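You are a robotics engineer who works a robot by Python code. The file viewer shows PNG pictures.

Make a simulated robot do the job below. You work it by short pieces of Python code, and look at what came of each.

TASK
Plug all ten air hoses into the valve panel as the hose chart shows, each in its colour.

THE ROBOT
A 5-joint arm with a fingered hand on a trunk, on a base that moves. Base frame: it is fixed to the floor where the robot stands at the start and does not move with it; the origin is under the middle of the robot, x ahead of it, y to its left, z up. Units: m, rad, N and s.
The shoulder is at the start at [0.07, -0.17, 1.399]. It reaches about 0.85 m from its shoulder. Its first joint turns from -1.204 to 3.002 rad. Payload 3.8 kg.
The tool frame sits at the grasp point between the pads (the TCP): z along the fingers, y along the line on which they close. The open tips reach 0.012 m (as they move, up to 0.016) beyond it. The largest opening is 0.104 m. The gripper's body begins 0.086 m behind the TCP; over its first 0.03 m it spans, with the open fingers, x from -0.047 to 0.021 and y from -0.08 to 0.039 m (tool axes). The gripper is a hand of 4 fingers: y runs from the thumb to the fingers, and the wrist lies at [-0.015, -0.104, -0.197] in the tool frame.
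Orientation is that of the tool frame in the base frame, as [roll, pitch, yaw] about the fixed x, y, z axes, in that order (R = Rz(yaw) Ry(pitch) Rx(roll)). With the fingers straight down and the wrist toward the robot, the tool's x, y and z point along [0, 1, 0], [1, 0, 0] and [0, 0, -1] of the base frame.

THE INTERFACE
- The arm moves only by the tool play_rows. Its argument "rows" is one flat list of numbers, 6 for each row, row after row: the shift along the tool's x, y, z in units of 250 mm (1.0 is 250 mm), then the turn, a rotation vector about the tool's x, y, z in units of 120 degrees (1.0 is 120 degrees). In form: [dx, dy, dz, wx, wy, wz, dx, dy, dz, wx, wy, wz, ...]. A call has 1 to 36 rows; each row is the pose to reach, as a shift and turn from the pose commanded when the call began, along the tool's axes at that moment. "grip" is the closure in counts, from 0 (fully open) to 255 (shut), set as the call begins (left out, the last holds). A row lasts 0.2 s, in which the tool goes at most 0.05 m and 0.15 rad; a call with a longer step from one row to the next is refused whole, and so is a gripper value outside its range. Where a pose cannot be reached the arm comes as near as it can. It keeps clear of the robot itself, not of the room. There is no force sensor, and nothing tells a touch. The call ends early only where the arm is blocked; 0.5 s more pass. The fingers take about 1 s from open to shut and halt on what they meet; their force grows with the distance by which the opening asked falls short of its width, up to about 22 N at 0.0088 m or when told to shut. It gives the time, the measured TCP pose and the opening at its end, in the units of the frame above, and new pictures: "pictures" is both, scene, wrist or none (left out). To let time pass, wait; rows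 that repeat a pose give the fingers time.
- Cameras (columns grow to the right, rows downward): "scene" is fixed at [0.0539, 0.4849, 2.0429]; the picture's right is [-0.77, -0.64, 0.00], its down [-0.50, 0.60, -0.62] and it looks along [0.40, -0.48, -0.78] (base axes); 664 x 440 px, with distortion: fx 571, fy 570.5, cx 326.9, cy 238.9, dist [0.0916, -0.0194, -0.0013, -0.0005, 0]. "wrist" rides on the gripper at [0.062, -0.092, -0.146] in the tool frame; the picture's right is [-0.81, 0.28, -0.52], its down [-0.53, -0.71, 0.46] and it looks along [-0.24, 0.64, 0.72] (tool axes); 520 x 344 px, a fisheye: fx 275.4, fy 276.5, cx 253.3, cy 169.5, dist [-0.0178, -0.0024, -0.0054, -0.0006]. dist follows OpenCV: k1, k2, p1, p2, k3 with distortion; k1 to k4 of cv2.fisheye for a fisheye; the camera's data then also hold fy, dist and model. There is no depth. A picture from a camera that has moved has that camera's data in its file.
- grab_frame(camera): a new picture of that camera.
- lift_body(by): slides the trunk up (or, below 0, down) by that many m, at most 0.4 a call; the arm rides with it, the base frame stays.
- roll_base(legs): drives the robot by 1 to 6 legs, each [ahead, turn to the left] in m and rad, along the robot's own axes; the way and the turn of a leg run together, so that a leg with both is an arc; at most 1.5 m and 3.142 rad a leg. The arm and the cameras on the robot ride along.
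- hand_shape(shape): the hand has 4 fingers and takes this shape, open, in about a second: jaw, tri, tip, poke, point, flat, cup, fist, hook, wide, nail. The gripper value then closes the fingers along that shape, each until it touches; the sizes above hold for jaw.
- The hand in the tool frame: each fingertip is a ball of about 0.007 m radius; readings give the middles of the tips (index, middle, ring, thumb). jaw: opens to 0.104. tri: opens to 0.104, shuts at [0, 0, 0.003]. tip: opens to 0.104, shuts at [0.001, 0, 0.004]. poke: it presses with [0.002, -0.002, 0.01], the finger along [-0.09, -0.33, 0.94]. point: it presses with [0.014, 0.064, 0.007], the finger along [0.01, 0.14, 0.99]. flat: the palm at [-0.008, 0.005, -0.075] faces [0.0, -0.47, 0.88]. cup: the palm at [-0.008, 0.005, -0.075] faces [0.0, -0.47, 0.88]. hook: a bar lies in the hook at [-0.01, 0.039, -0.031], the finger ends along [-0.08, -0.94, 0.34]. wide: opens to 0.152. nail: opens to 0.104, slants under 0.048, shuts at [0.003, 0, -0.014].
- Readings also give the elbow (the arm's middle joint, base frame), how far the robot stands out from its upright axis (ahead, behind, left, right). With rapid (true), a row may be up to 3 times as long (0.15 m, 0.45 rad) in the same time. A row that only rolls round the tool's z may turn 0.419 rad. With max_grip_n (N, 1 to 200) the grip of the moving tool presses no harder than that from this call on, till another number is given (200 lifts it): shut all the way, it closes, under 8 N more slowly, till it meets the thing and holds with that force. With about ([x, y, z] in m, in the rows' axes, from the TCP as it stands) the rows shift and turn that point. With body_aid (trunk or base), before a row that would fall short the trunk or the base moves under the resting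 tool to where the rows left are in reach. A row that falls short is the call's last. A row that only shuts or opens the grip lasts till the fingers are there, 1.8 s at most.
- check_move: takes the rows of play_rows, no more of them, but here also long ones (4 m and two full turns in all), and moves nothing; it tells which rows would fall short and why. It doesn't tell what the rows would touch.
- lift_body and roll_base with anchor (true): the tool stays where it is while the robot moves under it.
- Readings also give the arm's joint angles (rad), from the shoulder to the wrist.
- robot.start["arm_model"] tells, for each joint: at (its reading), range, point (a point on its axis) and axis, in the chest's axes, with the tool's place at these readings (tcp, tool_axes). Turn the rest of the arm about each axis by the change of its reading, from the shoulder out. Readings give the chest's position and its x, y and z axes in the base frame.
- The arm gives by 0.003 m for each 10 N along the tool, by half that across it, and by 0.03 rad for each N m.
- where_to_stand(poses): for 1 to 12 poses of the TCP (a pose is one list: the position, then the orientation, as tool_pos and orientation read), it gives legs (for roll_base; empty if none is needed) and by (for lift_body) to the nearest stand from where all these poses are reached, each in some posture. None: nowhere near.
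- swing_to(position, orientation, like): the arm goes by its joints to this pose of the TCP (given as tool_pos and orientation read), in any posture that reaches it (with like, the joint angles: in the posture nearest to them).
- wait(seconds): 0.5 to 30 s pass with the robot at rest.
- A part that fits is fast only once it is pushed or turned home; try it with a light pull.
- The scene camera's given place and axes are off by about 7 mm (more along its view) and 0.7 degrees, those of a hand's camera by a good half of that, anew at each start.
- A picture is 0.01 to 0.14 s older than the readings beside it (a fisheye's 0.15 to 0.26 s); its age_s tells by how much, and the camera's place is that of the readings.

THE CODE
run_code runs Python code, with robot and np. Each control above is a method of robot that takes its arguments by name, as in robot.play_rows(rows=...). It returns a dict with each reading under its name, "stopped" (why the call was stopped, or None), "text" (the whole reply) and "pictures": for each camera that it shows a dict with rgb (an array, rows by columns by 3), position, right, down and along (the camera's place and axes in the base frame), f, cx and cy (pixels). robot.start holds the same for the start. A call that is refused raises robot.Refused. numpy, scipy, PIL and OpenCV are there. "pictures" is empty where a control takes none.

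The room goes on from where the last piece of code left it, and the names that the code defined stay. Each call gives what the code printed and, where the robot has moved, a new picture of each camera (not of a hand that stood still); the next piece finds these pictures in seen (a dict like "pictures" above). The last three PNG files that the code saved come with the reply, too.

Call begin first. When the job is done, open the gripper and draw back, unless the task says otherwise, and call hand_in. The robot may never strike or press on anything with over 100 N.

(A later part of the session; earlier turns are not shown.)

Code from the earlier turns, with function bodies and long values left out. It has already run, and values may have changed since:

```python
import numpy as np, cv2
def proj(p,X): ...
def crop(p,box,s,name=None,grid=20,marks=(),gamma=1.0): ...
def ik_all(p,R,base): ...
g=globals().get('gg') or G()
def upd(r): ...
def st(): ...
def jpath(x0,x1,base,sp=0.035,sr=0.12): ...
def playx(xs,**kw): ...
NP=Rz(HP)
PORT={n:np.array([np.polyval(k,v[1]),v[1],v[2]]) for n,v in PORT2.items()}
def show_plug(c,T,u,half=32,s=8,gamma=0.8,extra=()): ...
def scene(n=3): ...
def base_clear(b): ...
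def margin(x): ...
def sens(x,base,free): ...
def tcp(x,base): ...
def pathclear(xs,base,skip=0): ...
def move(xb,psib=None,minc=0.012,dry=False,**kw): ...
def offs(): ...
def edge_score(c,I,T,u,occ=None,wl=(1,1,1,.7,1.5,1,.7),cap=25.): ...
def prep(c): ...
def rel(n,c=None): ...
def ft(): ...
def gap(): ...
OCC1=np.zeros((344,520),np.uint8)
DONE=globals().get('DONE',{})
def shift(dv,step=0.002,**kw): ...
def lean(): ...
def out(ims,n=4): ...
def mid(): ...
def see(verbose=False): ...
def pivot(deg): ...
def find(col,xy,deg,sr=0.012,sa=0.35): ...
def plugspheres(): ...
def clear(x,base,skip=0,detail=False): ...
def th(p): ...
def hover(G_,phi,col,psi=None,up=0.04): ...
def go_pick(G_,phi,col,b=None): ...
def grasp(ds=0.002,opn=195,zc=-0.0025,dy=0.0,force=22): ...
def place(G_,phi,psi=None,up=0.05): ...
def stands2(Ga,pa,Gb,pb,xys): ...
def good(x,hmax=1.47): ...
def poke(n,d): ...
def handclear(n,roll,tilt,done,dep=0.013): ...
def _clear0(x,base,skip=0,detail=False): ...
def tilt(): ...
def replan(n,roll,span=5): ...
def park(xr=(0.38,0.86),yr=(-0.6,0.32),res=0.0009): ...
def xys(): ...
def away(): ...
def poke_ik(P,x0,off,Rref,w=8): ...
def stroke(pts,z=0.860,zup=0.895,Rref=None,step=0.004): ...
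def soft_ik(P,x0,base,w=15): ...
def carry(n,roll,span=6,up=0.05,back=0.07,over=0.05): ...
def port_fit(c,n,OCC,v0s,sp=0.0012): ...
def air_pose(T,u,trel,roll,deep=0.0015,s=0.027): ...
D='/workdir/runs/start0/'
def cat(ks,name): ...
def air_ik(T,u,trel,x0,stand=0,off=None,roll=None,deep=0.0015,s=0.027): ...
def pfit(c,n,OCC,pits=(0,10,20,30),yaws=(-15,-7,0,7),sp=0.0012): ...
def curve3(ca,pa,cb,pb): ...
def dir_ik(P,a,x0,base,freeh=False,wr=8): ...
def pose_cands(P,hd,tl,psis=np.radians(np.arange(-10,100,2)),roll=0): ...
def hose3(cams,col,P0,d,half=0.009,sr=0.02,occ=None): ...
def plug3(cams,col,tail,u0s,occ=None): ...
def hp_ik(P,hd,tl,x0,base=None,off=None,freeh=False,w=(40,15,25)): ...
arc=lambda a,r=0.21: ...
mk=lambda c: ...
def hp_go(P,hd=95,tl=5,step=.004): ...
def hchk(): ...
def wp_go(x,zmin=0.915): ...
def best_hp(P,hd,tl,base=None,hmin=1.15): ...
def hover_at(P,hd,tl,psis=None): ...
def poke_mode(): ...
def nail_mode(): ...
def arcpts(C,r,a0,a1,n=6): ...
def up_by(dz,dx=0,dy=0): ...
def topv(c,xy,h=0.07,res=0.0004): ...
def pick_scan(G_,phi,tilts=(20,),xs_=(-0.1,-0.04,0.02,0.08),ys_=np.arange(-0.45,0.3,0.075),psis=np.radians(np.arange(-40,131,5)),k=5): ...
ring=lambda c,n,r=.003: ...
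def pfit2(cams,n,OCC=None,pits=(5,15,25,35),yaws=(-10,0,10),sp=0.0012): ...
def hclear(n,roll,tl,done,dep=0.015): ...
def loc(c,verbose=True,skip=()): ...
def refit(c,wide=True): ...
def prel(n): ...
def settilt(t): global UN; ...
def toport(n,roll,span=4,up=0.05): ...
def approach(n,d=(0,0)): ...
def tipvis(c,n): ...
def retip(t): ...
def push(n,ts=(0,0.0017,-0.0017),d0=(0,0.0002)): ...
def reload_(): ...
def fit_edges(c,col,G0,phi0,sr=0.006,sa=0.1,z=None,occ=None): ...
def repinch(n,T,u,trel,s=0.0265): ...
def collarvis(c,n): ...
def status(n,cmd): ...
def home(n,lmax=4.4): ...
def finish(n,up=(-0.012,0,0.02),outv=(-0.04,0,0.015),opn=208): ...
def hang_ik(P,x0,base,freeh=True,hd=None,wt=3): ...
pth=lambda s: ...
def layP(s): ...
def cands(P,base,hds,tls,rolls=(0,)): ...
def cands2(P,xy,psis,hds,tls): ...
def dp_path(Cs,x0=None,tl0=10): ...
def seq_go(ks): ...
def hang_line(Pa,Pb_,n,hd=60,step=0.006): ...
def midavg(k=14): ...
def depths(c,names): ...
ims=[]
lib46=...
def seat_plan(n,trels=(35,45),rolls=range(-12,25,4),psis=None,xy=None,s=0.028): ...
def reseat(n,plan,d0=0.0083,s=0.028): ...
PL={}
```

View /workdir/runs/start0/a5.txt

```text
     1	#### 36
     2	
     3	def status(n,cmd):
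     4	    c=see(); e,a=rel(n); L=lean()-g.l0; vis=(NP.T@(c['position']-PORT[n]))[0]<0.003
     5	    s,y=slip(c) if vis else (0.0011*L,0)
     6	    print('cmd %.1f hand %s %s %.1f side %.1f depth %.1f lean %.1f gap %.1f'%(cmd*1000,(e*1000).round(1),'slip' if vis else 'est',s*1000,y*1000,(e[0]-s)*1000,L,gap()*1000)); return c,e[0]-s,s
     7	def poke(n,d):
     8	    g.l0=lean(); goback(n,0.002,d,step=.002); shift((0.0058,0,0)); g.cmd=0.0038; c,dep,s=status(n,g.cmd); L=lean()-g.l0
     9	    return c,(dep>0.0016 and L<0.9) or dep>0.0026
    10	def home(n):
    11	    for st_ in (0.003,0.003,0.003,0.002,0.002,0.002,0.002,0.002):
    12	        shift((st_,0,0)); g.cmd+=st_; c,dep,s=status(n,g.cmd); L=lean()-g.l0
    13	        if g.cmd<0.0071 and dep<0.0024: print('NOT ENTERED'); return c,None
    14	        if dep>0.0074 and L>1.8: return c,True
    15	        if s>0.008 or L>4.8 or gap()<0.016: break
    16	    print('NO CLICK'); return c,False
    17	def push(n,ts=(0,-0.0016,0.0016,-0.003,0.003),d0=(0.0006,0.0004)):
    18	    ims=[]
    19	    for t in ts:
    20	        d=np.array(d0)+rayd(n)*t
    21	        if ims: goback(n,0.004,d,gain=1); see()
    22	        c,ok=poke(n,d); ims.append(pview(c,n,3.5))
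    23	        if ok:
    24	            c,ok=home(n)
    25	            if ok is not None: ims.append(pview(c,n,3.5)); return ims[-2:],ok
    26	        print('not entered at',t); shift((-g.cmd-0.004,0,0)); c=see(); chk(); refit(c,False)
    27	    return ims[-2:],False
    28	def finish(n,up=(-0.012,0,0.02),outv=(-0.04,0,0.015),opn=205):
    29	    b=(lean()-g.l0+0.6)*0.0028; shift((-b,0,0)); g.cmd-=b; c,dep,s=status(n,g.cmd)
    30	    if lean()-g.l0<-0.3: shift((-(lean()-g.l0)*0.002,0,0))
    31	    g.hold=False; upd(robot.play_rows(rows=[0]*6*2,grip=opn)); t=np.degrees(np.arctan2(g.uh[2],g.uh[0]))
    32	    if t<19: pivot(22-t)
    33	    c=see(); im=seated(c,n,4)
    34	    if g.dep<0.0072: print('NOT SEATED'); return [im]
    35	    shift(up,step=.005); shift(outv,step=.01); DONE[n]=g.pk[2]; c=see(True)
    36	    return [im,seated(c,n,4)]
    37	
    38	#### 37
    39	
    40	SHELF=[((0.455,0.335,0),(0.52,0.41,2.2)),((0.83,0.325,0),(0.95,0.41,2.2)),((0.455,0.336,1.15),(0.95,1.5,2.2)),((0.455,0.335,0),(0.95,1.5,0.88)),((0.455,0.385,0),(0.95,1.5,2.2)),((-1,-2,0),(1,-1.25,1.1))]
    41	def _clear0(x,base,skip=0,detail=False):
    42	    P,rr,Pb=spheres(x,base)
    43	    Q=(P-P0F)@NP; dd=np.maximum(BLO[None]-Q[:,None],Q[:,None]-BHI[None]); db=(np.linalg.norm(np.maximum(dd,0),axis=2)+np.minimum(dd.max(2),0)).min(1)
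    44	    dt=boxd(P,(0.39,-0.6,0.7),(1,0.34,ZT))
    45	    if skip: dt[:NF]=1
    46	    d=np.min([db,dt]+[boxd(P,*b) for b in SHELF],0)-rr
    47	    ds=boxd(Pb[:-1],(-.15,-.16,-1.5),(.2,.16,.45))-rr[:-1]
    48	    if detail: return d
    49	    if skip==2: return min(d[NF:].min(),ds.min(),d[:NF].min()+0.008)
    50	    return min(d.min(),ds.min())
    51	
    52	#### 38
    53	
    54	def tilt(): return np.degrees(np.arctan2(g.uh[2],g.uh[0]))
    55	def approach(n,d=(0,0)):
    56	    x,e,r=ins_ik(n,-0.006 if tilt()<17 else -0.014,g.x,off=offs(),d=d); cl=clear(x,g.base,2); print('final roll %.1f clear %.3f err %.2f elbow %.2f'%(r,cl,e,x[2]))
    57	    if cl<0.003 or e>0.4: raise Exception('replan')
    58	    goback(n,0.028,d,step=.008); c=see(True); refit(c,False); prel(n)
    59	    goback(n,0.014,d,step=.005); c=see(True); refit(c,False); prel(n)
    60	    goback(n,0.004,d); c=see(True); prel(n); return [pview(c,n,4)]
    61	def replan(n,roll,span=5):
    62	    o=plan_ins(n,roll,span=span); pplan(o,1); g.plan=o[0]
    63	    x=o[0][3]; dpsi=o[0][1]-g.base[2]
    64	    if dpsi<-0.02: goj(posik(tcp(g.x,g.base)-[0.02,0,0],g.x,g.base)[0],0.01)
    65	    move(x,o[0][1]); c=see(True); im=refit(c); prel(n); return [im]
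    66	def home(n):
    67	    for k,st_ in enumerate((0.003,0.003,0.003,0.002,0.002,0.002,0.002,0.002)):
    68	        shift((st_,0,0)); g.cmd+=st_; c,dep,s=status(n,g.cmd); L=lean()-g.l0
    69	        if k==0:
    70	            if dep<0.0024: print('NOT ENTERED'); return c,None
    71	            if tilt()<17: pivot(22-tilt()); g.u0=g.uh.copy(); c,dep,s=status(n,g.cmd)
    72	            continue
    73	        if dep>0.0074 and L>1.8: return c,True
    74	        if s>0.008 or L>4.8 or gap()<0.016: break
    75	    print('NO CLICK'); return c,False
    76	
    77	#### 39
    78	
    79	def park(xr=(0.38,0.86),yr=(-0.6,0.32),res=0.0009):
    80	    g.sp,g.sr=0.04,0.13; away(); lift(max(0,1.40-g.x[5])); tuck()
    81	    if g.base[2]>0.5:
    82	        a=0.3-g.base[2]; bs=sweep(g.base,[[0,a]])
    83	        if min(base_clear(b) for b in bs)>0 and min(clear(g.x,b) for b in bs)>0.04: turn(a)
    84	    tablemap(xr=xr,yr=yr,res=res)
    85	def xys(): return [tuple(g.base[:2])]+[(x,y) for x in(-0.06,0,0.05,0.09) for y in np.arange(-0.45,0.31,0.075)]
    86	
    87	def away():
    88	    P=tcp(g.x,g.base)
    89	    for dy in (0,-0.04,-0.08,-0.12):
    90	        if P[1]>0.08 and dy==0: continue
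    91	        Q=np.array([min(P[0],0.66),P[1]+dy,max(P[2],1.03)])
    92	        if np.linalg.norm(Q-P)<0.01: return
    93	        x=posik(Q,g.x,g.base)[0]; xs=jpath(g.x,x,g.base)
    94	        if pathclear(xs,g.base)>min(0.015,clear(g.x,g.base)-0.002) and clear(x,g.base)>0.035: playx(xs); return
    95	    raise Exception('no way out')
    96	
    97	def refit(c,wide=True):
    98	    u=g.u0.copy(); u[1]=0.5*(u[1]-0.02); u/=np.linalg.norm(u)
    99	    g.Gh,g.uh=hand_fit(c,g.G0,u,wide=True,syaw=0.04); print('hand',hdesc(g.Gh,g.uh)); return hshow(c,g.Gh,g.uh,5)
   100	def toport(n,roll,span=4,up=0.05):
   101	    ims=carry(n,roll,span=span,up=up)
   102	    x,e,r=ins_ik(n,-0.006 if tilt()<17 else -0.014,g.x,off=offs())
   103	    if e>0.3 or abs(r-roll)>span+3 or clear(x,g.base,2)<0.004 or margin(x)<0.05: print('replanning',e,r); ims=replan(n,roll,span)
   104	    return ims+approach(n)
   105	
   106	def travel(b1):
   107	    C=[l for l in legs_to(g.base,b1)]
   108	    for ang in np.radians(np.arange(-20,131,10)):
   109	        for L in (0.08,0.14,0.2,0.27,0.35):
   110	            v=np.array([b1[0]-L*np.cos(ang),b1[1]-L*np.sin(ang),ang])
   111	            if v[0]<-0.3: continue
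   112	            for l in legs_to(g.base,v)[:1]: C.append(l+[[L,0],[0,wrap(b1[2]-ang)]])
   113	    C.sort(key=lambda l:sum(abs(a)*2+abs(b) for a,b in l)+0.15*len(l))
   114	    for legs in C:
   115	        bs=sweep(g.base,legs)
   116	        if max(b[2] for b in bs)>2.2 or min(b[2] for b in bs)<-0.5: continue
   117	        if min(base_clear(b) for b in bs)>0.004 and min(clear(g.x,b) for b in bs)>0.045: break
   118	    else: raise Exception('travel blocked')
   119	    legs=[[float(a),float(b)] for a,b in legs if abs(a)+abs(b)>0.004]; print('legs',np.round(legs,2).tolist())
   120	    if legs: upd(robot.roll_base(legs=legs))
   121	    if abs(wrap(b1[2]-g.base[2]))>0.012: turn(wrap(b1[2]-g.base[2]))
   122	def goto_stand(b):
   123	    if np.linalg.norm(np.array(b[:2])-g.base[:2])>0.012:
   124	        g.sp,g.sr=0.04,0.13; away(); lift(max(0,1.40-g.x[5])); tuck()
   125	        psi=b[2]
   126	        while clear(g.x,(b[0],b[1],psi))<0.06: psi-=0.1
   127	        travel((b[0],b[1],psi))
   128	
   129	def toport(n,roll,span=4,up=0.05):
   130	    g.uh=np.array([np.cos(.28),0,np.sin(.28)])
   131	    ims=carry(n,roll,span=span,up=up)
   132	    x,e,r=ins_ik(n,-0.006 if tilt()<17 else -0.014,g.x,off=offs())
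   133	    if e>0.3 or abs(r-roll)>span+3 or clear(x,g.base,2)<0.005 or margin(x)<0.05: print('replanning',e,r); ims=replan(n,roll,span)
   134	    return ims+approach(n)
   135	
   136	def base_clear(b):
   137	    P=(OBST-np.array(b[:2]))@Rz(b[2])[:2,:2]
   138	    return (np.maximum(boxd(P,(-.272,-.309),(.29,.309)),np.linalg.norm(P,axis=1)-0.375)-0.03).min()
   139	
   140	#### 40
   141	
   142	BC=np.array([0.0026,0.0003,0.0034])
   143	def poke_ik(P,x0,off,Rref,w=8):
   144	    dp,dR=off
   145	    return solve(lambda p,R:np.r_[(p+dp+dR@R@BC-P)*1000,Ro.from_matrix(R@Rref.T).as_rotvec()*w],x0,g.base,reg=0.3)
   146	def stroke(pts,z=0.860,zup=0.895,Rref=None,step=0.004):
   147	    look(); off=offs(); Rref=fkw(g.x,g.base)[1] if Rref is None else Rref
   148	    x=poke_ik(np.array([*pts[0],zup]),g.x,off,Rref)[0]; playx(jpath(g.x,x,g.base,.015,.08)); look(); off=offs()
   149	    x=poke_ik(np.array([*pts[0],z+0.008]),g.x,off,Rref)[0]; playx(jpath(g.x,x,g.base,.008,.05)); look(); off=offs()
   150	    W=[np.array([*pts[0],z+0.008])]+[np.array([*p,z]) for p in pts]+[np.array([*pts[-1],zup])]; xs=[]; x=g.x
   151	    for a,b in zip(W[:-1],W[1:]):
   152	        for t in np.linspace(0,1,int(np.ceil(np.linalg.norm(b-a)/step))+1)[1:]: x=poke_ik(a+(b-a)*t,x,off,Rref)[0]; xs.append(x)
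   153	    cl=min(clear(v,g.base,4) for v in xs); zz=[np.degrees(np.arccos(-fkw(v,g.base)[1][2,2])) for v in xs]; print('stroke clear %.3f lean %.0f..%.0f'%(cl,min(zz),max(zz)))
   154	    if cl<0.005: raise Exception('stroke clear')
   155	    playx(xs)
   156	
   157	#### 41
   158	
   159	def soft_ik(P,x0,base,w=15):
   160	    Rr=fkw(x0,base)[1]
   161	    return solve(lambda p,R:np.r_[(p+R@GT-P)*1000,Ro.from_matrix(R@Rr.T).as_rotvec()*w],x0,base,reg=0.3)[0]
   162	def carry(n,roll,span=6,up=0.05,back=0.07,over=0.05):
   163	    g.sp,g.sr=0.022,0.09; o=plan_ins(n,roll,span=span); pplan(o,1)
   164	    if not o: raise Exception('no insertion plan')
   165	    g.plan=o[0]; xp=o[0][3]; b=np.r_[g.base[:2],o[0][1]]; P=tcp(xp,b)
   166	    xw=soft_ik(np.array([P[0]-back,P[1],max(P[2]+over*(P[2]<1.05),0.985)]),xp,b)
   167	    if up>0:
   168	        want=0.95-tcp(g.x,g.base)[2]; dh=min(want,1.485-g.x[5]); lift(dh); chk()
   169	        if want-dh>0.01: goj(soft_ik(tcp(g.x,g.base)+[0,0,want-dh],g.x,g.base),0.005)
   170	    move(xw,b[2],zmin=0.935,xmax=0.70); xp=np.r_[xp[:5],g.x[5]]
   171	    xp,e,r=ins_ik(n,0.05,xp); xs=jpath(g.x,xp,g.base,0.015,0.07)
   172	    if pathclear(xs,g.base)<0.008: raise Exception('no way in')
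   173	    playx(xs); chk()
   174	    upd(robot.play_rows(rows=[0]*6,grip=255,max_grip_n=200)); c=see(True); im=refit(c); prel(n); return [im]
   175	
   176	
```

View /workdir/runs/start0/lib42.py

```text
     1	
     2	def air_ik(T,u,trel,x0,stand=0,off=None,roll=None,deep=0.0015,s=0.027):
     3	    dp,dR=off or (np.zeros(3),np.eye(3)); t=np.radians(trel); uh=np.array([np.cos(t),0,np.sin(t)]); vh=np.array([np.sin(t),0,-np.cos(t)])
     4	    def res(p,R):
     5	        p=p+dp; R=dR@R; upv=R@vh; r=np.r_[(p+R@GT-(T-s*u+(stand-deep)*upv))*1000,(R@uh-u)*100]
     6	        if roll is not None:
     7	            Rr=air_pose(T,u,trel,roll)[1]; r=np.r_[r,Ro.from_matrix(R@Rr.T).as_rotvec()@u*10]
     8	        return r
     9	    x,e=solve(res,x0,g.base,roll is not None,reg=0.02,hr=(1.1,1.482)); return x,e
    10	
    11	def pfit(c,n,OCC,pits=(0,10,20,30),yaws=(-15,-7,0,7),sp=0.0012):
    12	    I=prep(c)
    13	    def f(v):
    14	        u=NP@Rz(v[3]*.04)@Ry(-v[4]*.04)@np.array([1.,0,0]); return PORT[n]+NP@(np.array([.001,0,0])+v[:3]*.0005),u
    15	    def cost(v):
    16	        T,u=f(v); s,a,L=edge_score(c,I,T,u,wl=(.6,1,1,.5,1.6,1,.7),cap=18.); a=np.clip(a.round().astype(int),0,[519,343])
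    17	        return -(s*(OCC[a[:,1],a[:,0]]==0)).sum()+6*((v[:3]*.0005/sp)**2).sum()
    18	    R_=[]
    19	    for p_ in pits:
    20	        for y_ in yaws:
    21	            v0=np.array([0,0,0,np.radians(y_)/.04,np.radians(p_)/.04]); v=v0+nm(lambda v:cost(v+v0),5); R_.append((cost(v),v))
    22	    R_.sort(key=lambda a:a[0])
    23	    for s,v in R_[:3]: print(round(s),'tip',(v[:3]*.5+[1,0,0]).round(1),'yaw,pitch',np.degrees(v[3:]*.04).round(1))
    24	    return f(R_[0][1])
    25	
    26	def pfit2(cams,n,OCC=None,pits=(5,15,25,35),yaws=(-10,0,10),sp=0.0012):
    27	    OCC=OCCA if OCC is None else OCC; Is=[prep(c) for c in cams]
    28	    def f(v):
    29	        u=NP@Rz(v[3]*.04)@Ry(-v[4]*.04)@np.array([1.,0,0]); return PORT[n]+NP@(np.array([.001,0,0])+v[:3]*.0005),u
    30	    def cost(v):
    31	        T,u=f(v); tot=0
    32	        for c,I in zip(cams,Is):
    33	            s,a,L=edge_score(c,I,T,u,wl=(.6,1,1,.7,1.6,1,1),cap=18.); a=np.clip(a.round().astype(int),0,[519,343]); tot-=(s*(OCC[a[:,1],a[:,0]]==0)).sum()
    34	        return tot+6*((v[:3]*.0005/sp)**2).sum()
    35	    R_=[]
    36	    for p_ in pits:
    37	        for y_ in yaws:
    38	            v0=np.array([0,0,0,np.radians(y_)/.04,np.radians(p_)/.04]); v=v0+nm(lambda v:cost(v+v0),5); R_.append((cost(v),v))
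    39	    R_.sort(key=lambda a:a[0])
    40	    for s,v in R_[:3]: print(round(s),'tip',(v[:3]*.5+[1,0,0]).round(1),'yaw,pitch',np.degrees(v[3:]*.04).round(1))
    41	    return f(R_[0][1])
    42	
```

View /workdir/runs/start0/lib43.py

```text
     1	
     2	def hose3(cams,col,P0,d,half=0.009,sr=0.02,occ=None):
     3	    Ms=[cv2.GaussianBlur(colmask(c['rgb'],col),(0,0),1.2)[...,None] for c in cams]
     4	    P0=np.array(P0,float); d=np.array(d,float); d/=np.linalg.norm(d); e1=np.cross(d,[0,0,1.]); e1/=np.linalg.norm(e1); e2=np.cross(e1,d); s=np.linspace(-half,half,13)[:,None]
     5	    def f(v):
     6	        dd=d+e1*v[2]*.05+e2*v[3]*.05; return P0+(e1*v[0]+e2*v[1])*.001,dd/np.linalg.norm(dd)
     7	    def cost(v):
     8	        P,dd=f(v); return -sum(samp(M,proj(c,P+s*dd)).mean() for c,M in zip(cams,Ms))+1e-4*(v[2]**2+v[3]**2)
     9	    r=np.arange(-sr,sr+1e-9,.002)*1000; v0=min([np.array([a,b,0,0.]) for a in r for b in r],key=cost)
    10	    from scipy.optimize import minimize
    11	    v=v0+minimize(lambda v:cost(v+v0),np.zeros(4),method='Nelder-Mead',options=dict(initial_simplex=np.r_[np.zeros((1,4)),np.eye(4)],xatol=.01,fatol=1e-5)).x
    12	    return (*f(v),round(-cost(v)/len(cams),2))
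    13	
    14	def plug3(cams,col,tail,u0s,occ=None):
    15	    """free 3D plug pose from its silhouette in several views"""
    16	    D_=[]
    17	    for c in cams:
    18	        M=colmask(c['rgb'],col); uv=proj(c,tail); ys,xs=np.mgrid[max(0,int(uv[1])-45):min(344,int(uv[1])+45),max(0,int(uv[0])-45):min(520,int(uv[0])+45)]
    19	        ok=OCC1[ys,xs]==0; D_.append((c,ray(c,np.c_[xs[ok],ys[ok]]),M[ys[ok],xs[ok]]))
    20	    R_=[]
    21	    for u0 in u0s:
    22	        u0=np.array(u0,float); u0/=np.linalg.norm(u0)
    23	        def f(v):
    24	            u=Ro.from_rotvec(v[3:]*.08).apply(u0); return tail+v[:3]*.001+.0435*u,u
    25	        cost=lambda v:-sum((render(c,*f(v),r)[0]*(m-.45)).sum() for c,r,m in D_)+0.3*(v[:3]**2).sum()
    26	        v=nm(cost,6); R_.append((cost(v),*f(v)))
    27	    R_.sort(key=lambda a:a[0]); [print(round(a[0],1),a[1],a[2]) for a in R_]
    28	    return R_[0][1:]
    29	
    30	def hp_ik(P,hd,tl,x0,base=None,off=None,freeh=False,w=(40,15,25)):
    31	    base=g.base if base is None else base; dp,dR=off or (np.zeros(3),np.eye(3)); Rt=Rgrasp(np.radians(hd),np.radians(tl)); w=np.array(w,float)
    32	    def res(p,R):
    33	        p=p+dp; R=dR@R; e=Ro.from_matrix(R@Rt.T).as_rotvec()@Rz(np.radians(hd)); return np.r_[(p+R@GT-P)*1000,e*w]
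    34	    x,e=solve(res,x0,base,freeh,reg=0.3,hr=(1.1,1.48)); r=res(*fkw(x,base)); return x,np.r_[np.linalg.norm(r[:3]),np.degrees(r[3:]/w)].round(1)
    35	
    36	def best_hp(P,hd,tl,base=None,hmin=1.15):
    37	    base=g.base if base is None else base; best=None
    38	    seeds=[g.x]+[np.array(s) for s in ([-0.6,0.8,1.8,-1.3,2.4,1.4],[0,0.5,1.5,-1.4,1.5,1.35],[-0.8,1.2,1.2,0.1,2.0,1.38],[-0.3,0.4,1.8,-0.7,1.0,1.42])]
    39	    for s in seeds:
    40	        x,e=hp_ik(np.array(P),hd,tl,s,base,freeh=True,w=(20,5,6))
    41	        sc=np.abs(e*[5,1,.25,.2]).sum()+np.abs(x-g.x).sum()*0.7+max(0,.2-margin(x))*60+max(0,0.03-clear(x,base,4))*500+max(0,.6-x[2])*20
    42	        if best is None or sc<best[0]: best=(sc,x,e)
    43	    return best
    44	def hover_at(P,hd,tl,psis=None):
    45	    o=[]
    46	    for psi in ([g.base[2]] if psis is None else psis):
    47	        b=np.r_[g.base[:2],psi]
    48	        if base_clear(b)<0.01: continue
    49	        sc,x,e=best_hp(P,hd,tl,b); o.append((sc+3*abs(psi-g.base[2]),psi,x,e))
    50	    _,psi,x,e=min(o,key=lambda a:a[0]); print('hover',round(psi,2),x.round(2),e); g.sp,g.sr=0.035,0.12; move(x,psi)
    51	def poke_mode(): upd(robot.hand_shape(shape='poke')); upd(robot.play_rows(rows=[0]*6,grip=255,max_grip_n=200))
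    52	def nail_mode(): upd(robot.hand_shape(shape='nail')); upd(robot.play_rows(rows=[0]*6,grip=190))
    53	def arcpts(C,r,a0,a1,n=6): return [tuple(np.array(C[:2])+r*uof(np.radians(a))[:2]) for a in np.linspace(a0,a1,n)]
    54	def up_by(dz,dx=0,dy=0): goj(soft_ik(tcp(g.x,g.base)+[dx,dy,dz],g.x,g.base),0.0)
    55	def topv(c,xy,h=0.07,res=0.0004): return ortho(c,ZA,(xy[0]-h,xy[0]+h),(xy[1]-h,xy[1]+h),res,step=0.02)
    56	
```

View /workdir/runs/start0/lib44.py

```text
     1	
     2	def loc(c,verbose=True,skip=()):
     3	    I=gray(c); X=[];U=[];N=[]
     4	    for n,P in PORT.items():
     5	        if n in DONE or n in skip: continue
     6	        d=P-c['position']; L=np.linalg.norm(d); cs=d@NP[:,0]/L
     7	        if L>0.33 or cs<0.19 or not visible(c,P,10)[0]: continue
     8	        uv=proj(c,P)
     9	        if 200<uv[0]<280 and 185<uv[1]<235: continue
    10	        o=refine_port(c,I,P,sr=0.003 if cs>.35 else 0.004)
    11	        if o is None or o[1]<4: continue
    12	        X.append(P); U.append(proj(c,o[0])); N.append(n)
    13	    f=lambda z:(c['tp']+z[:3],Ro.from_rotvec(z[3:]).as_matrix()@c['tR'])
    14	    while X:
    15	        Xa=np.array(X);Ua=np.array(U)
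    16	        s=least_squares(lambda z:np.r_[(proj(camof(*f(z)),Xa)-Ua).ravel()/.25,z[:3]/.0007,z[3:]/.0017],np.zeros(6),loss='soft_l1',x_scale=1e-3)
    17	        r=np.abs(proj(camof(*f(s.x)),Xa)-Ua).max(1)
    18	        if np.linalg.norm(s.x[:3])<0.0022 and r.max()<0.6: break
    19	        k=int(np.argmax(np.linalg.norm(proj(c,Xa)-Ua,axis=1)+3*r)); X.pop(k); U.pop(k); N.pop(k)
    20	    g.np=len(X)
    21	    if not X:
    22	        if verbose: print('loc: no ports')
    23	        return c
    24	    p,R=f(s.x); c2=camof(p,R); c2.update(b=1,rgb=c['rgb'],tp=p,tR=R); g.pe,g.Re,g.c=p,R,c2
    25	    if verbose: print('loc',len(N),(s.x[:3]*1000).round(1),end=' ')
    26	    return c2
    27	YP=-0.002
    28	def refit(c,wide=True):
    29	    u=g.u0.copy(); u[1]=0; u/=np.linalg.norm(u); G0=g.Gh.copy(); k=(YP-G0[1])/0.56; G0=G0+k*np.array([-.33,.56,.76])
    30	    g.Gh,g.uh=hand_fit(c,G0,u,wide=True,syaw=0.035,sy=0.0003,sz=0.002); print('hand',hdesc(g.Gh,g.uh)); return hshow(c,g.Gh,g.uh,5)
    31	def prel(n):
    32	    e,a=rel(n); print('tip',(e*1000).round(1),'axis',a.round(1),'gap %.1f'%(gap()*1000))
    33	def settilt(t):
    34	    global UN
    35	    g.tilt=t; UN=np.array([np.cos(np.radians(t-1)),0,np.sin(np.radians(t-1))])
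    36	def toport(n,roll,span=4,up=0.05):
    37	    t=np.radians(min(tilt(),g.tilt+1)); g.uh=np.array([np.cos(t),0,np.sin(t)])
    38	    ims=carry(n,roll,span=span,up=up)
    39	    x,e,r=ins_ik(n,-0.006 if tilt()<12 else -0.014,g.x,off=offs())
    40	    if e>0.3 or abs(r-roll)>span+3 or clear(x,g.base,2)<0.004 or margin(x)<0.05: print('replanning',e,r); ims=replan(n,roll,span)
    41	    return ims+approach(n)
    42	def approach(n,d=(0,0)):
    43	    x,e,r=ins_ik(n,-0.006 if tilt()<12 else -0.014,g.x,off=offs(),d=d); cl=clear(x,g.base,2); print('final roll %.1f clear %.3f err %.2f elbow %.2f'%(r,cl,e,x[2]))
    44	    if cl<0.003 or e>0.4: raise Exception('replan')
    45	    goback(n,0.028,d,step=.008); c=see(True); refit(c,False)
    46	    goback(n,0.014,d,step=.005); c=see(True); refit(c,False)
    47	    goback(n,0.004,d); c=see(True); prel(n); return [pview(c,n,4)]
    48	def tipvis(c,n): return (NP.T@(c['position']-PORT[n]))[0]<0.003
    49	def status(n,cmd):
    50	    c=see(); e,a=rel(n); L=lean()-g.l0; s,y=slip(c)
    51	    if not tipvis(c,n) and abs(s-0.0012*L)>0.003: s=0.0012*L; print('est',end=' ')
    52	    print('cmd %.1f hand %s slip %.1f side %.1f depth %.1f lean %.1f gap %.1f'%(cmd*1000,(e*1000).round(1),s*1000,y*1000,(e[0]-s)*1000,L,gap()*1000)); return c,e[0]-s,s
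    53	def retip(t):
    54	    """other guess of the plug in the hand: tip moved along the view ray, pinch kept"""
    55	    u=g.ub+t/0.026*np.array([0,.59,.81]); g.uh=u/np.linalg.norm(u)
    56	def push(n,ts=(0,0.0017,-0.0017),d0=(0,0.0002)):
    57	    ims=[]
    58	    for t in ts:
    59	        g.ub=g.uh.copy(); retip(t)
    60	        if ims or t: goback(n,0.004,d0,gain=1); see()
    61	        g.l0=lean(); goback(n,0.002,d0,step=.002); shift((0.0058,0,0)); g.cmd=0.0038; c,dep,s=status(n,g.cmd); L=lean()-g.l0
    62	        if dep>0.0012:
    63	            shift((0.0025,0,0)); g.cmd+=0.0025; c,dep,s=status(n,g.cmd)
    64	        ims.append(pview(c,n,3.5))
    65	        if dep>0.0023:
    66	            c,ok=home(n); return ims[-1:]+[pview(c,n,3.5)],ok
    67	        print('not entered at',t); shift((-g.cmd-0.004,0,0)); c=see(); chk(); refit(c,False)
    68	    return ims[-2:],False
    69	def home(n,lmax=4.6):
    70	    if tilt()<12 or clear(ins_ik(n,-0.015,g.x,off=offs())[0],g.base,2)<0.003:
    71	        pivot(17-tilt()); g.u0=g.uh.copy()
    72	    for k,st_ in enumerate((0.003,0.003,0.002,0.002,0.002,0.002,0.002)):
    73	        shift((st_,0,0)); g.cmd+=st_; c,dep,s=status(n,g.cmd); L=lean()-g.l0
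    74	        if dep>0.0074 and L>1.8: return c,True
    75	        if s>0.007 or L>lmax or gap()<0.016 or (dep<0.003 and L>1.3): break
    76	    print('NO CLICK'); return c,False
    77	def finish(n,up=(-0.012,0,0.02),outv=(-0.04,0,0.015),opn=208):
    78	    b=(lean()-g.l0+0.6)*0.0028; shift((-b,0,0)); g.cmd-=b; c,dep,s=status(n,g.cmd)
    79	    if lean()-g.l0<-0.3: shift((-(lean()-g.l0)*0.002,0,0))
    80	    g.hold=False; upd(robot.play_rows(rows=[0]*6*2,grip=opn))
    81	    if tilt()<17: pivot(20-tilt())
    82	    c=see(); im=seated(c,n,4)
    83	    if g.dep<0.0072: print('NOT SEATED'); return [im]
    84	    shift(up,step=.005); shift(outv,step=.01); DONE[n]=g.pk[2]; c=see(True)
    85	    return [im,seated(c,n,4)]
    86	
    87	def repinch(n,T,u,trel,s=0.0265):
    88	    for sd in (0.024,0.010,0.0):
    89	        x,e=air_ik(T,u,trel,g.x,stand=sd,off=offs(),deep=-0.001,s=s)
    90	        if e>0.5 or clear(x,g.base,2)<0.003: raise Exception('repinch %s %s'%(e,clear(x,g.base,2)))
    91	        playx(jpath(g.x,x,g.base,.005,.04)); c=see(True)
    92	    Gh0=g.Re.T@(T-.026*u-g.pe); uh0=g.Re.T@u; print(hdesc(Gh0,uh0)); ims=[show_plug(c,T,u,half=36,s=4,gamma=.7)]
    93	    if abs(Gh0[2]+0.0133)>0.0017: out(ims); raise Exception('not placed')
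    94	    g.l0=lean(); upd(robot.play_rows(rows=[0]*6*5,grip=255,max_grip_n=10)); upd(robot.play_rows(rows=[0]*6*2,grip=255,max_grip_n=200)); c=see()
    95	    g.Gh,g.uh=hand_fit(c,Gh0,uh0,sy=0.001,sz=0.0007,syaw=0.03,spitch=0.04); print(hdesc(g.Gh,g.uh),gap()); g.G0,g.u0=g.Gh.copy(),g.uh.copy(); g.hold=True; chk()
    96	    g.cmd=rel(n)[0][0]; return ims
    97	
    98	YP=-0.0023
    99	def collarvis(c,n):
   100	    """is the collar/sleeve line of the held plug clear of the blocks above the port"""
   101	    P=c['tp']+c['tR']@(g.Gh+0.009*g.uh); Q=(np.linspace(P,c['position'],40)[3:]-P0F)@NP
   102	    return not np.any(np.all((Q[:,None]>BLO[None]-0.002)&(Q[:,None]<BHI[None]),axis=2))
   103	def status(n,cmd):
   104	    c=see(); e,a=rel(n); L=lean()-g.l0; s,y=slip(c)
   105	    if not collarvis(c,n) or (s<0.0004*L-0.0003): s=max(0.0012*L,getattr(g,'s',0)*(L>1.5)); print('est',end=' ')
   106	    g.s=s
   107	    print('cmd %.1f hand %s slip %.1f side %.1f depth %.1f lean %.1f gap %.1f'%(cmd*1000,(e*1000).round(1),s*1000,y*1000,(e[0]-s)*1000,L,gap()*1000)); return c,e[0]-s,s
   108	def home(n,lmax=4.4):
   109	    if tilt()<19: pivot(24-tilt()); g.u0=g.uh.copy()
   110	    wig=[(0,.0012,.0015),(0,-.002,0),(0,0,-.0025),(0,.002,0),(0,-.0006,.002)]
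   111	    for k,st_ in enumerate((0.003,0.003,0.002,0.002,0.002,0.002,0.002)):
   112	        shift((st_,st_*.08,st_*.12)); g.cmd+=st_; c,dep,s=status(n,g.cmd); L=lean()-g.l0
   113	        if dep>0.0074 and L>1.8: return c,True
   114	        if gap()<0.016 or (dep<0.003 and L>1.3): break
   115	        if dep<0.0074 and (L>3.1 or s>0.0055):
   116	            for dv in wig:
   117	                shift(dv); c,dep,s=status(n,g.cmd)
   118	                if dep>0.0074: return c,True
   119	            shift((0,-.0006,-.001))
   120	        if s>0.0072 or L>lmax: break
   121	    print('NO CLICK'); return c,False
   122	def finish(n,up=(-0.012,0,0.02),outv=(-0.04,0,0.015),opn=208):
   123	    b=(lean()-g.l0+0.3)*0.0028; shift((-b,0,0)); g.cmd-=b; c,dep,s=status(n,g.cmd)
   124	    if dep<0.0062: print('NOT HOME, still held'); return [pview(c,n,4)]
   125	    if lean()-g.l0<-0.3: shift((-(lean()-g.l0)*0.002,0,0))
   126	    g.hold=False; upd(robot.play_rows(rows=[0]*6*2,grip=opn))
   127	    if tilt()<17: pivot(20-tilt())
   128	    shift(up,step=.005); shift(outv,step=.01); DONE[n]=g.pk[2]; c=see(True); im=seated(c,n,4)
   129	    if g.dep<0.0074: print('NOT SEATED?'); DONE.pop(n)
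   130	    return [im]
   131	
```

```python
import os
d='/workdir/runs/start0/'
import inspect
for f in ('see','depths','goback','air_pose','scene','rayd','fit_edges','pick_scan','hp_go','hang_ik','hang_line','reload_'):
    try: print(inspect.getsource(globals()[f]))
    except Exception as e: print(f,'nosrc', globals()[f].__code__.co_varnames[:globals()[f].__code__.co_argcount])
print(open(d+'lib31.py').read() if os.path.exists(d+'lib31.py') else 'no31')
st(); print(DONE)
c=see(True); out([crop(c,(0,0,520,344),2,grid=40,gamma=.8),crop(scene(),(0,0,664,440),1.56,grid=40)],1)
```

```text
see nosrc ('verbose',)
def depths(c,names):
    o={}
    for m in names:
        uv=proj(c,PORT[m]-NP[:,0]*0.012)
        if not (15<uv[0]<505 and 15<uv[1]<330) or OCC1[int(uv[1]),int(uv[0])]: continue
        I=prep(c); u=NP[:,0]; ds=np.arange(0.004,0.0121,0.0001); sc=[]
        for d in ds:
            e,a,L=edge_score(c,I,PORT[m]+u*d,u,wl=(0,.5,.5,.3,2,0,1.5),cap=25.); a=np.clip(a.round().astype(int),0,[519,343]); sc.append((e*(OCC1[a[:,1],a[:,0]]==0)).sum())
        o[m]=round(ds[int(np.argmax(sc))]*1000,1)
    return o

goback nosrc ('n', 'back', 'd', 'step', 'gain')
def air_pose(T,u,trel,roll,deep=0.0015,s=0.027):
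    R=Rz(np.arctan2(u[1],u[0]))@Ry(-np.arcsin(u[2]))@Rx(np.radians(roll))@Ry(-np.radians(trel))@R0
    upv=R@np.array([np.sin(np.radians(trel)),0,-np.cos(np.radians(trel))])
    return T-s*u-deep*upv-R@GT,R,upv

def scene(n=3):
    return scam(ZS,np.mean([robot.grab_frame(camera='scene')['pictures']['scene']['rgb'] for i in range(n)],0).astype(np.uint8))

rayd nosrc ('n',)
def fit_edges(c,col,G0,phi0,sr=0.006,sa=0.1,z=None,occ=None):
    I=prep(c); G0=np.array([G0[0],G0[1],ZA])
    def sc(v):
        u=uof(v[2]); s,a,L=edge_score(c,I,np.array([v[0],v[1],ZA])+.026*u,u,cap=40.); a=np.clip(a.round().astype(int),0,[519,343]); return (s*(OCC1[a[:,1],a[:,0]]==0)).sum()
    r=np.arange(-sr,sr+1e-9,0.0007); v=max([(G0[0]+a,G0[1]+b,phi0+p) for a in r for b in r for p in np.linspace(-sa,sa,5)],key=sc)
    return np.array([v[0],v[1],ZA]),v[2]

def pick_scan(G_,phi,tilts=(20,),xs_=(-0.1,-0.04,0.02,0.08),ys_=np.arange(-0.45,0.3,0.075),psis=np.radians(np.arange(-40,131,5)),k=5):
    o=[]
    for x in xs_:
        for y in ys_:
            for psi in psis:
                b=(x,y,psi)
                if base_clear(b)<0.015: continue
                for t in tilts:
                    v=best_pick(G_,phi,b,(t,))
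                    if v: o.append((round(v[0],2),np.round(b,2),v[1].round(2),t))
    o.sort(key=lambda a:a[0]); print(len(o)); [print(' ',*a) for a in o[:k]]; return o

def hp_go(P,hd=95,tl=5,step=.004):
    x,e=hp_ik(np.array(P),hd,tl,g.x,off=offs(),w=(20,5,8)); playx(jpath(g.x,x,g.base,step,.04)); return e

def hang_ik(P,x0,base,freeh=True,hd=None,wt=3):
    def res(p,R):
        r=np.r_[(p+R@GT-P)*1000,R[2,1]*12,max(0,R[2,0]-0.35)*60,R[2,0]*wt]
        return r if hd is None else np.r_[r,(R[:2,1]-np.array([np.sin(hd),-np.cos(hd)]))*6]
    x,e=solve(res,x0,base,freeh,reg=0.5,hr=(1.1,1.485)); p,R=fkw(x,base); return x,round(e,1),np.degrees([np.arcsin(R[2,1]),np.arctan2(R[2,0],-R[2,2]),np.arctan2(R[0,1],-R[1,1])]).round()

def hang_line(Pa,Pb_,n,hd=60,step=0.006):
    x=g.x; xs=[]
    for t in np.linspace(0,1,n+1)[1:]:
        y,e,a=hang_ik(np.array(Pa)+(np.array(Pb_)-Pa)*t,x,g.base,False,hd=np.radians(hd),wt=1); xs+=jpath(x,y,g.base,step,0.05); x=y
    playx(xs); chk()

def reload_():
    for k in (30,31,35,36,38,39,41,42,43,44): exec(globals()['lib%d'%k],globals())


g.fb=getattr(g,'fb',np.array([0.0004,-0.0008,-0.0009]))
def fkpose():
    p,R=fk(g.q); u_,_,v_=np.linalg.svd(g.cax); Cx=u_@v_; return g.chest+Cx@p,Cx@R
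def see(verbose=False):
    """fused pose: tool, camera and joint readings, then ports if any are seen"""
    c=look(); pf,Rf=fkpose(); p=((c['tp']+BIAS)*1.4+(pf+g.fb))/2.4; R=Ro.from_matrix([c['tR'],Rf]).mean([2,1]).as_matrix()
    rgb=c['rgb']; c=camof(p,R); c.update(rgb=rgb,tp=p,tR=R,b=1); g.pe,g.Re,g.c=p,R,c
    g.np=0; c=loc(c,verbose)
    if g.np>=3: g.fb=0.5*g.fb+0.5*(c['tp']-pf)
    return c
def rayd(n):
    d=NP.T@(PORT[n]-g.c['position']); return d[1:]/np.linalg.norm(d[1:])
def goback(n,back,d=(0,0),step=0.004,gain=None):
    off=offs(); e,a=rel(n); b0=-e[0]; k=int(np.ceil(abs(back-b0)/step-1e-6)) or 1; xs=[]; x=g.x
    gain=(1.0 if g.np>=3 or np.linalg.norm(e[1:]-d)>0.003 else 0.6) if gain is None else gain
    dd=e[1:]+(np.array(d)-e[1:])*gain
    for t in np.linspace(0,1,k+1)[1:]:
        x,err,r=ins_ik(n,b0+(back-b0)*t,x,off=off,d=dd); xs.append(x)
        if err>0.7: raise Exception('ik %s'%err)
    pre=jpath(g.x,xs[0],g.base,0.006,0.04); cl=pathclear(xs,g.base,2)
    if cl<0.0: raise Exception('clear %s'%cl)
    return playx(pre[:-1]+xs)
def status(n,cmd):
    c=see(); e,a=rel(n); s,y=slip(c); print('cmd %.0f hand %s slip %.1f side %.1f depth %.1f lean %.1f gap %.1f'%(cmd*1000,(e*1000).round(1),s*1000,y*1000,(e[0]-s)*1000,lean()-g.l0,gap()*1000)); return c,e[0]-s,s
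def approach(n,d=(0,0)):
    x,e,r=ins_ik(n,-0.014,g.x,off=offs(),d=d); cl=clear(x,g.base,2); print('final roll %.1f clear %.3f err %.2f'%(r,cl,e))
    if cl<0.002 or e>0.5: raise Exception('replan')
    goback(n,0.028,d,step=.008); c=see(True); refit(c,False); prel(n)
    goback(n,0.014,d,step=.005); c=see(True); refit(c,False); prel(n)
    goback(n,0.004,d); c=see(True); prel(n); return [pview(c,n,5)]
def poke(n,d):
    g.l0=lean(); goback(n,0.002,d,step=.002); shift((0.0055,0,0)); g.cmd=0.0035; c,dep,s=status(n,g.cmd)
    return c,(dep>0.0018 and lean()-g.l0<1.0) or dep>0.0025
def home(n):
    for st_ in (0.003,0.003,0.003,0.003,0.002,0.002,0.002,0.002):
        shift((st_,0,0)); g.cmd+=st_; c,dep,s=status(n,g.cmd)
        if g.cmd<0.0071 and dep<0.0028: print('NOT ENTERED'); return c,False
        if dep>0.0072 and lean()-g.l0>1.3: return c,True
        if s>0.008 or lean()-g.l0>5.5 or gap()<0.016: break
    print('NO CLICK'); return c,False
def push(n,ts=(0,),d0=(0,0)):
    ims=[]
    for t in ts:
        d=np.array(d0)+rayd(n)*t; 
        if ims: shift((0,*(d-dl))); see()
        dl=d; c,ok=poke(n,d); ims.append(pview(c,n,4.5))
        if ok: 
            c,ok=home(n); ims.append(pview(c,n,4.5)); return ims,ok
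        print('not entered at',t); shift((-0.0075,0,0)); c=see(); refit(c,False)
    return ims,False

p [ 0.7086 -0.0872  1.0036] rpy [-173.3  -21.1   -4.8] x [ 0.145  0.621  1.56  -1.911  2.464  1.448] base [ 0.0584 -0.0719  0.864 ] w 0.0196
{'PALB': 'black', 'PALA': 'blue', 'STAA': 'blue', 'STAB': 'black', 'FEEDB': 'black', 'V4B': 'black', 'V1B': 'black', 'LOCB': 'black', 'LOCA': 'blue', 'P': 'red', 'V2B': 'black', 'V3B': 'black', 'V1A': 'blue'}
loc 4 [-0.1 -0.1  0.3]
at 2109 s; pictures: scene, wrist, o135.png
```

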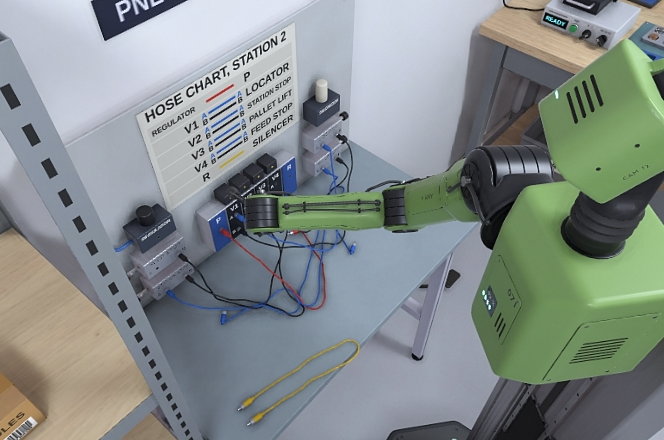

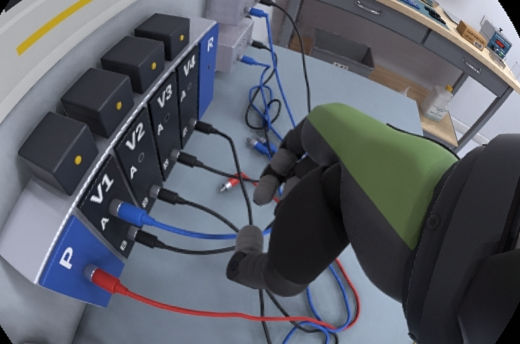

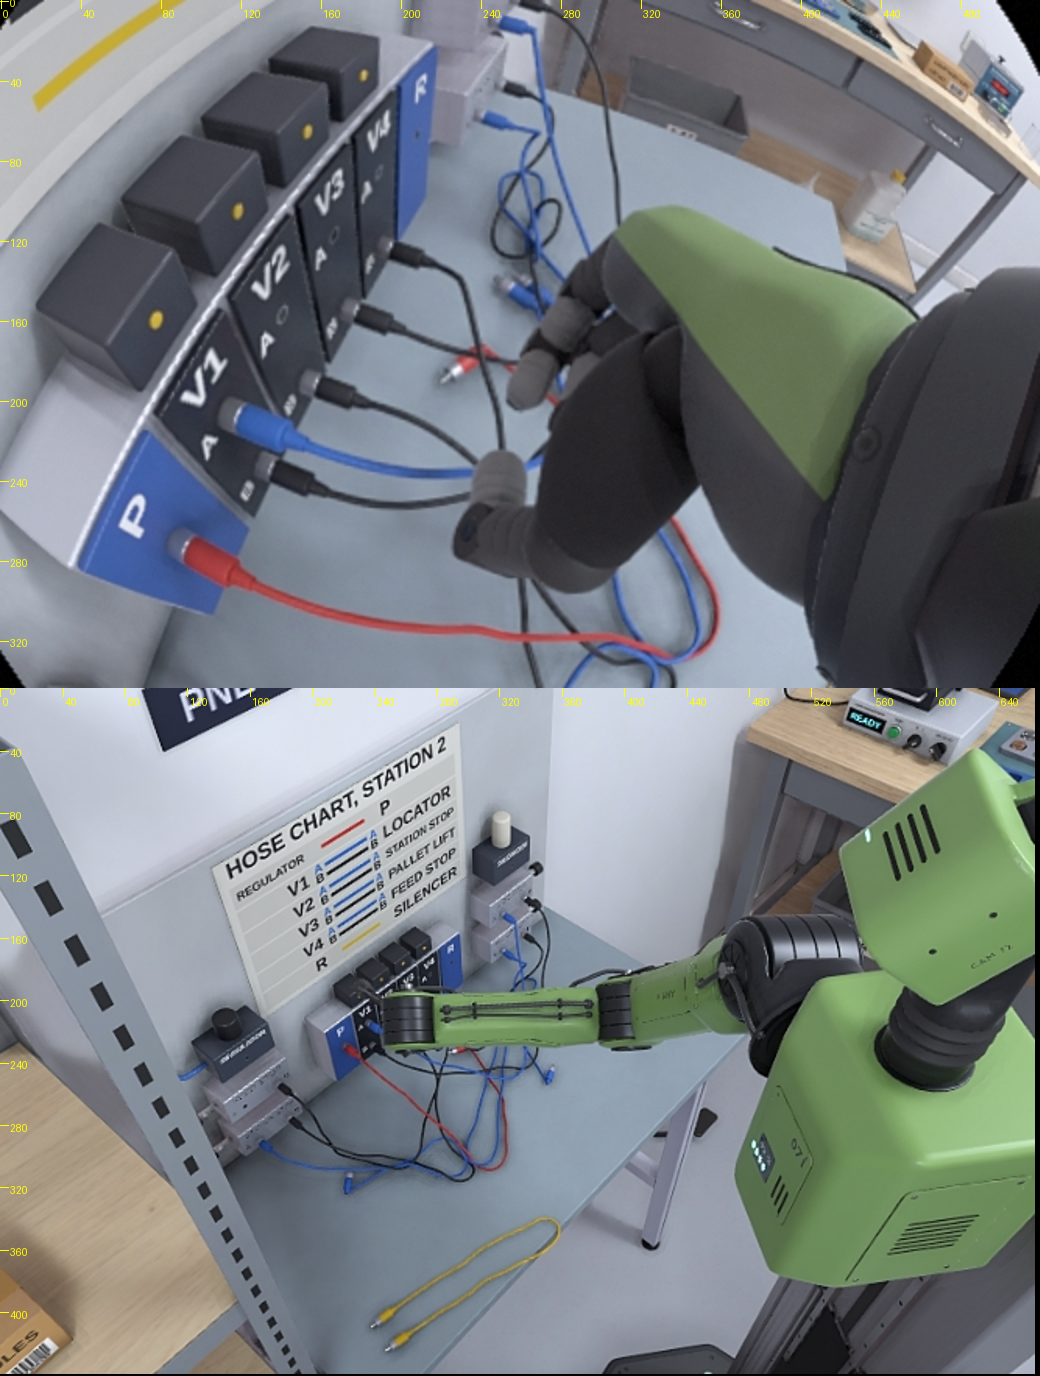

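```python
lib47='''
def without(n,f):
    col=DONE.pop(n,None)
    try: return f()
    finally:
        if col: DONE[n]=col
def ts_hover(n,plan,d0=0.0083,s=0.0425,opn=216):
    _,psi,xt,trel,roll,cl=plan; T=PORT[n]+NP[:,0]*d0; u=NP[:,0]; g.ts=(n,T,u,trel,s); g.pk=(None,None,DONE[n]); g.hold=False
    b0=g.base.copy(); g.base=np.r_[b0[:2],psi]
    try: xs_,e=air_ik(T,u,trel,xt,stand=0.03,s=s); xw=soft_ik(tcp(xs_,g.base)+[-0.03,0,0.015],xs_,g.base)
    finally: g.base=b0
    g.sp,g.sr=0.025,0.1; upd(robot.play_rows(rows=[0]*6,grip=opn)); move(xw,psi); c=see(True); print(depths(c,[n]))
    return [show_plug(c,T,u,half=50,s=4,gamma=.7)]
def ts_go(sds):
    n,T,u,trel,s=g.ts
    for sd in sds:
        x,e=air_ik(T,u,trel,g.x,stand=sd,off=offs(),deep=-0.0005,s=s); xs=jpath(g.x,x,g.base,.005,.04); cl=without(n,lambda:pathclear(xs,g.base,2))
        if e>0.5 or cl<0.003: raise Exception('ts_go %s %s'%(e,cl))
        playx(xs); c=see(True)
    g.Gh=g.Re.T@(T-.026*u-g.pe); g.uh=g.Re.T@u; print('pinch pt',((g.Re.T@(T-s*u-g.pe))*1000).round(1),'mid',(mid()*1000).round(1),'clear %.3f'%cl,depths(c,[n]))
    return [show_plug(c,T,u,half=50,s=4,gamma=.7)]
def ts_push(lmax=2.8,steps=(0.003,0.002,0.002,0.002,0.002,0.0015,0.0015)):
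    n,T,u,trel,s=g.ts; g.l0=lean()
    upd(robot.play_rows(rows=[0]*6*4,grip=255,max_grip_n=10)); upd(robot.play_rows(rows=[0]*6*2,grip=255,max_grip_n=200)); c=see(); print(ft(),depths(c,[n]),'lean',round(lean()-g.l0,1))
    ims=[show_plug(c,T,u,half=50,s=4,gamma=.7)]; g.cmd=0
    for st_ in steps:
        shift((st_,st_*.05,st_*.1)); g.cmd+=st_; c=see(); L=lean()-g.l0; e,a=rel(n); dd=depths(c,[n]).get(n,0)
        print('cmd %.1f hand %s depth %.1f lean %.1f gap %.1f'%(g.cmd*1000,(e*1000).round(1),dd,L,gap()*1000))
        if L>lmax or gap()>0.0235 or e[0]>0.0145: break
    return ims+[show_plug(c,PORT[n]+u*.009,u,half=50,s=4,gamma=.7)]
def ts_leave(opn=216):
    n,T,u,trel,s=g.ts
    shift((-max(0.002,(lean()-g.l0)*0.0028+0.001),0,0)); upd(robot.play_rows(rows=[0]*6*2,grip=opn)); see()
    ts_go((0.012,0.03)); up_by(0.012,-0.025,0); c=see(True); print(depths(c,list(DONE)))
    return [show_plug(c,PORT[n]+u*.009,u,half=50,s=4,gamma=.7)]
'''
open(d+'lib47.py','w').write(lib47); exec(lib47)
print({m:[(round(a[0],2),round(a[1],2),a[3],a[4],a[5]) for a in PL[m][:2]] for m in PL})
ims=ts_hover('V2B',PL['V2B'][0]); ims+=ts_go((0.026,0.012)); out(ims)
```

```text
{'V2B': [(np.float64(1.56), np.float64(0.91), 40, 8, np.float64(0.0079)), (np.float64(1.72), np.float64(0.94), 40, 8, np.float64(0.0075))], 'V3B': [(np.float64(1.4), np.float64(0.84), 30, 12, np.float64(0.0091)), (np.float64(1.51), np.float64(0.77), 30, 8, np.float64(0.0082))], 'V1A': [(np.float64(0.59), np.float64(0.84), 30, 16, np.float64(0.0229)), (np.float64(0.6), np.float64(0.84), 40, 20, np.float64(0.0243))]}
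move taltal clear 0.020 box [ 0.71 -0.11  0.99] [ 0.74 -0.08  1.07]
loc 4 [-0.2  0.2 -0.2] {'V2B': np.float64(7.9)}
loc 4 [-0.4  0.  -0.2] loc 4 [0.2 0.3 0.3] pinch pt [-5.2 -0.2 -4.9] mid [  2.3   0.2 -14.1] clear 0.005 {'V2B': np.float64(8.0)}
at 2121 s; pictures: scene, wrist, o136.png
```

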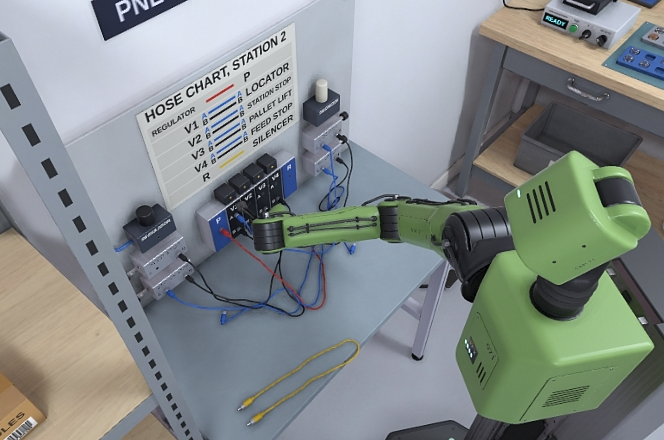

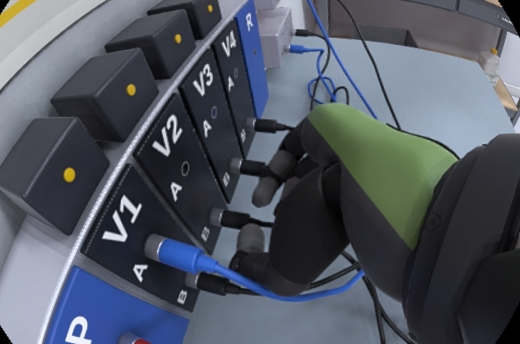

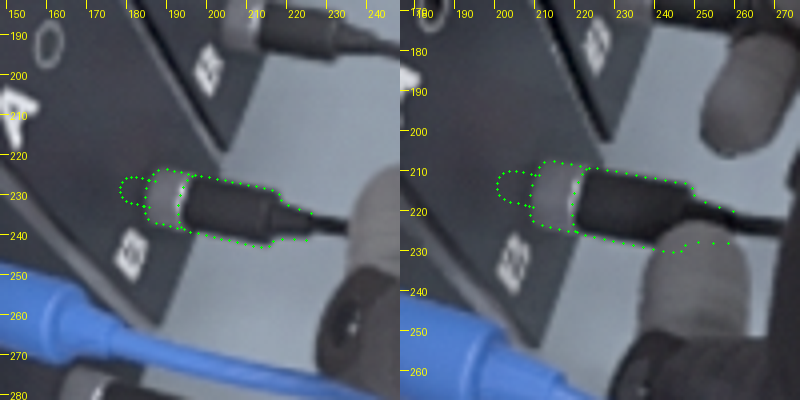

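```python
ims=ts_go((0.0,)); ims+=ts_push(); out(ims)
```

```text
loc 4 [0.5 0.3 0.4] pinch pt [  2.3  -1.  -14.6] mid [  3.    0.2 -14. ] clear 0.007 {'V2B': np.float64(8.0)}
idx [  4.4   6.5 -13.4] th [  1.9  -8.8 -16.2] gap 15.8 {'V2B': np.float64(7.9)} lean 0.3
cmd 3.0 hand [ 7.5 -0.6  0.8] depth 8.5 lean 0.9 gap 15.8
cmd 5.0 hand [ 8.5 -0.9  0.6] depth 8.5 lean 1.4 gap 14.9
cmd 7.0 hand [ 8.6 -0.7  0.9] depth 8.8 lean 2.0 gap 14.9
cmd 9.0 hand [ 8.6 -0.7  1.3] depth 8.7 lean 2.6 gap 14.9
cmd 11.0 hand [ 8.8 -0.8  1.3] depth 8.9 lean 3.3 gap 14.9
at 2132 s; pictures: scene, wrist, o137.png
```

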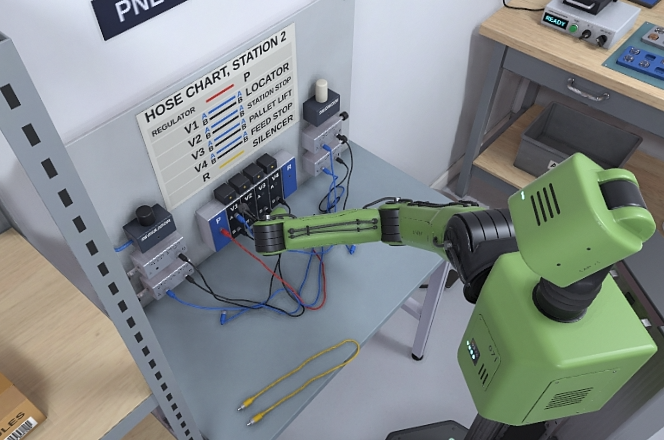

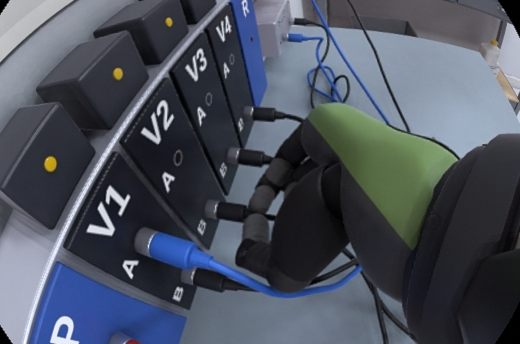

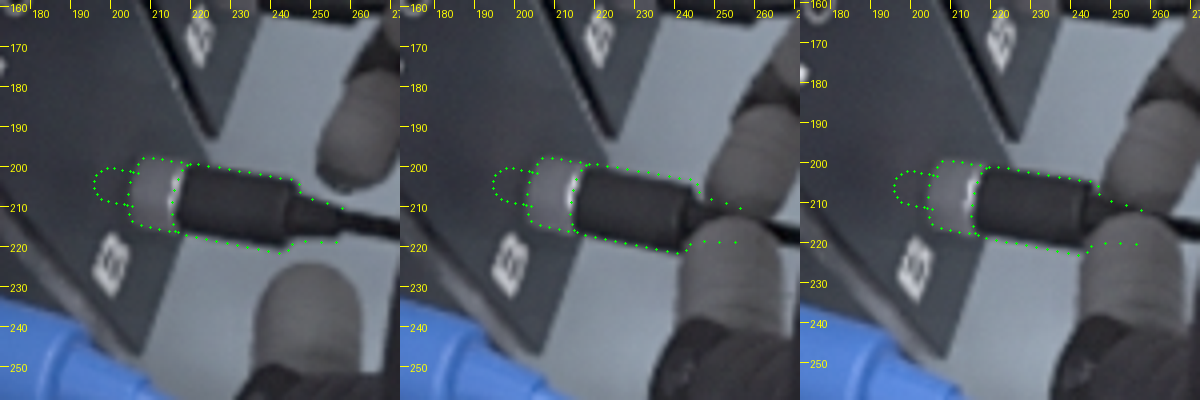

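```python
ims=ts_leave(); out(ims)
```

```text
loc 4 [-0.4  0.5 -0.2] loc 4 [-0.  -0.1 -0. ] pinch pt [-17.8  -0.1   8.4] mid [  3.2  -0.7 -13.8] clear 0.006 {'V2B': np.float64(9.1)}
loc 4 [-0.6 -0.5  0.9] {'PALB': np.float64(8.4), 'PALA': np.float64(8.6), 'V4B': np.float64(9.2), 'V1B': np.float64(8.8), 'LOCA': np.float64(8.8), 'V3B': np.float64(7.9), 'V1A': np.float64(8.5), 'V2B': np.float64(9.1)}
at 2140 s; pictures: scene, wrist, o138.png
```

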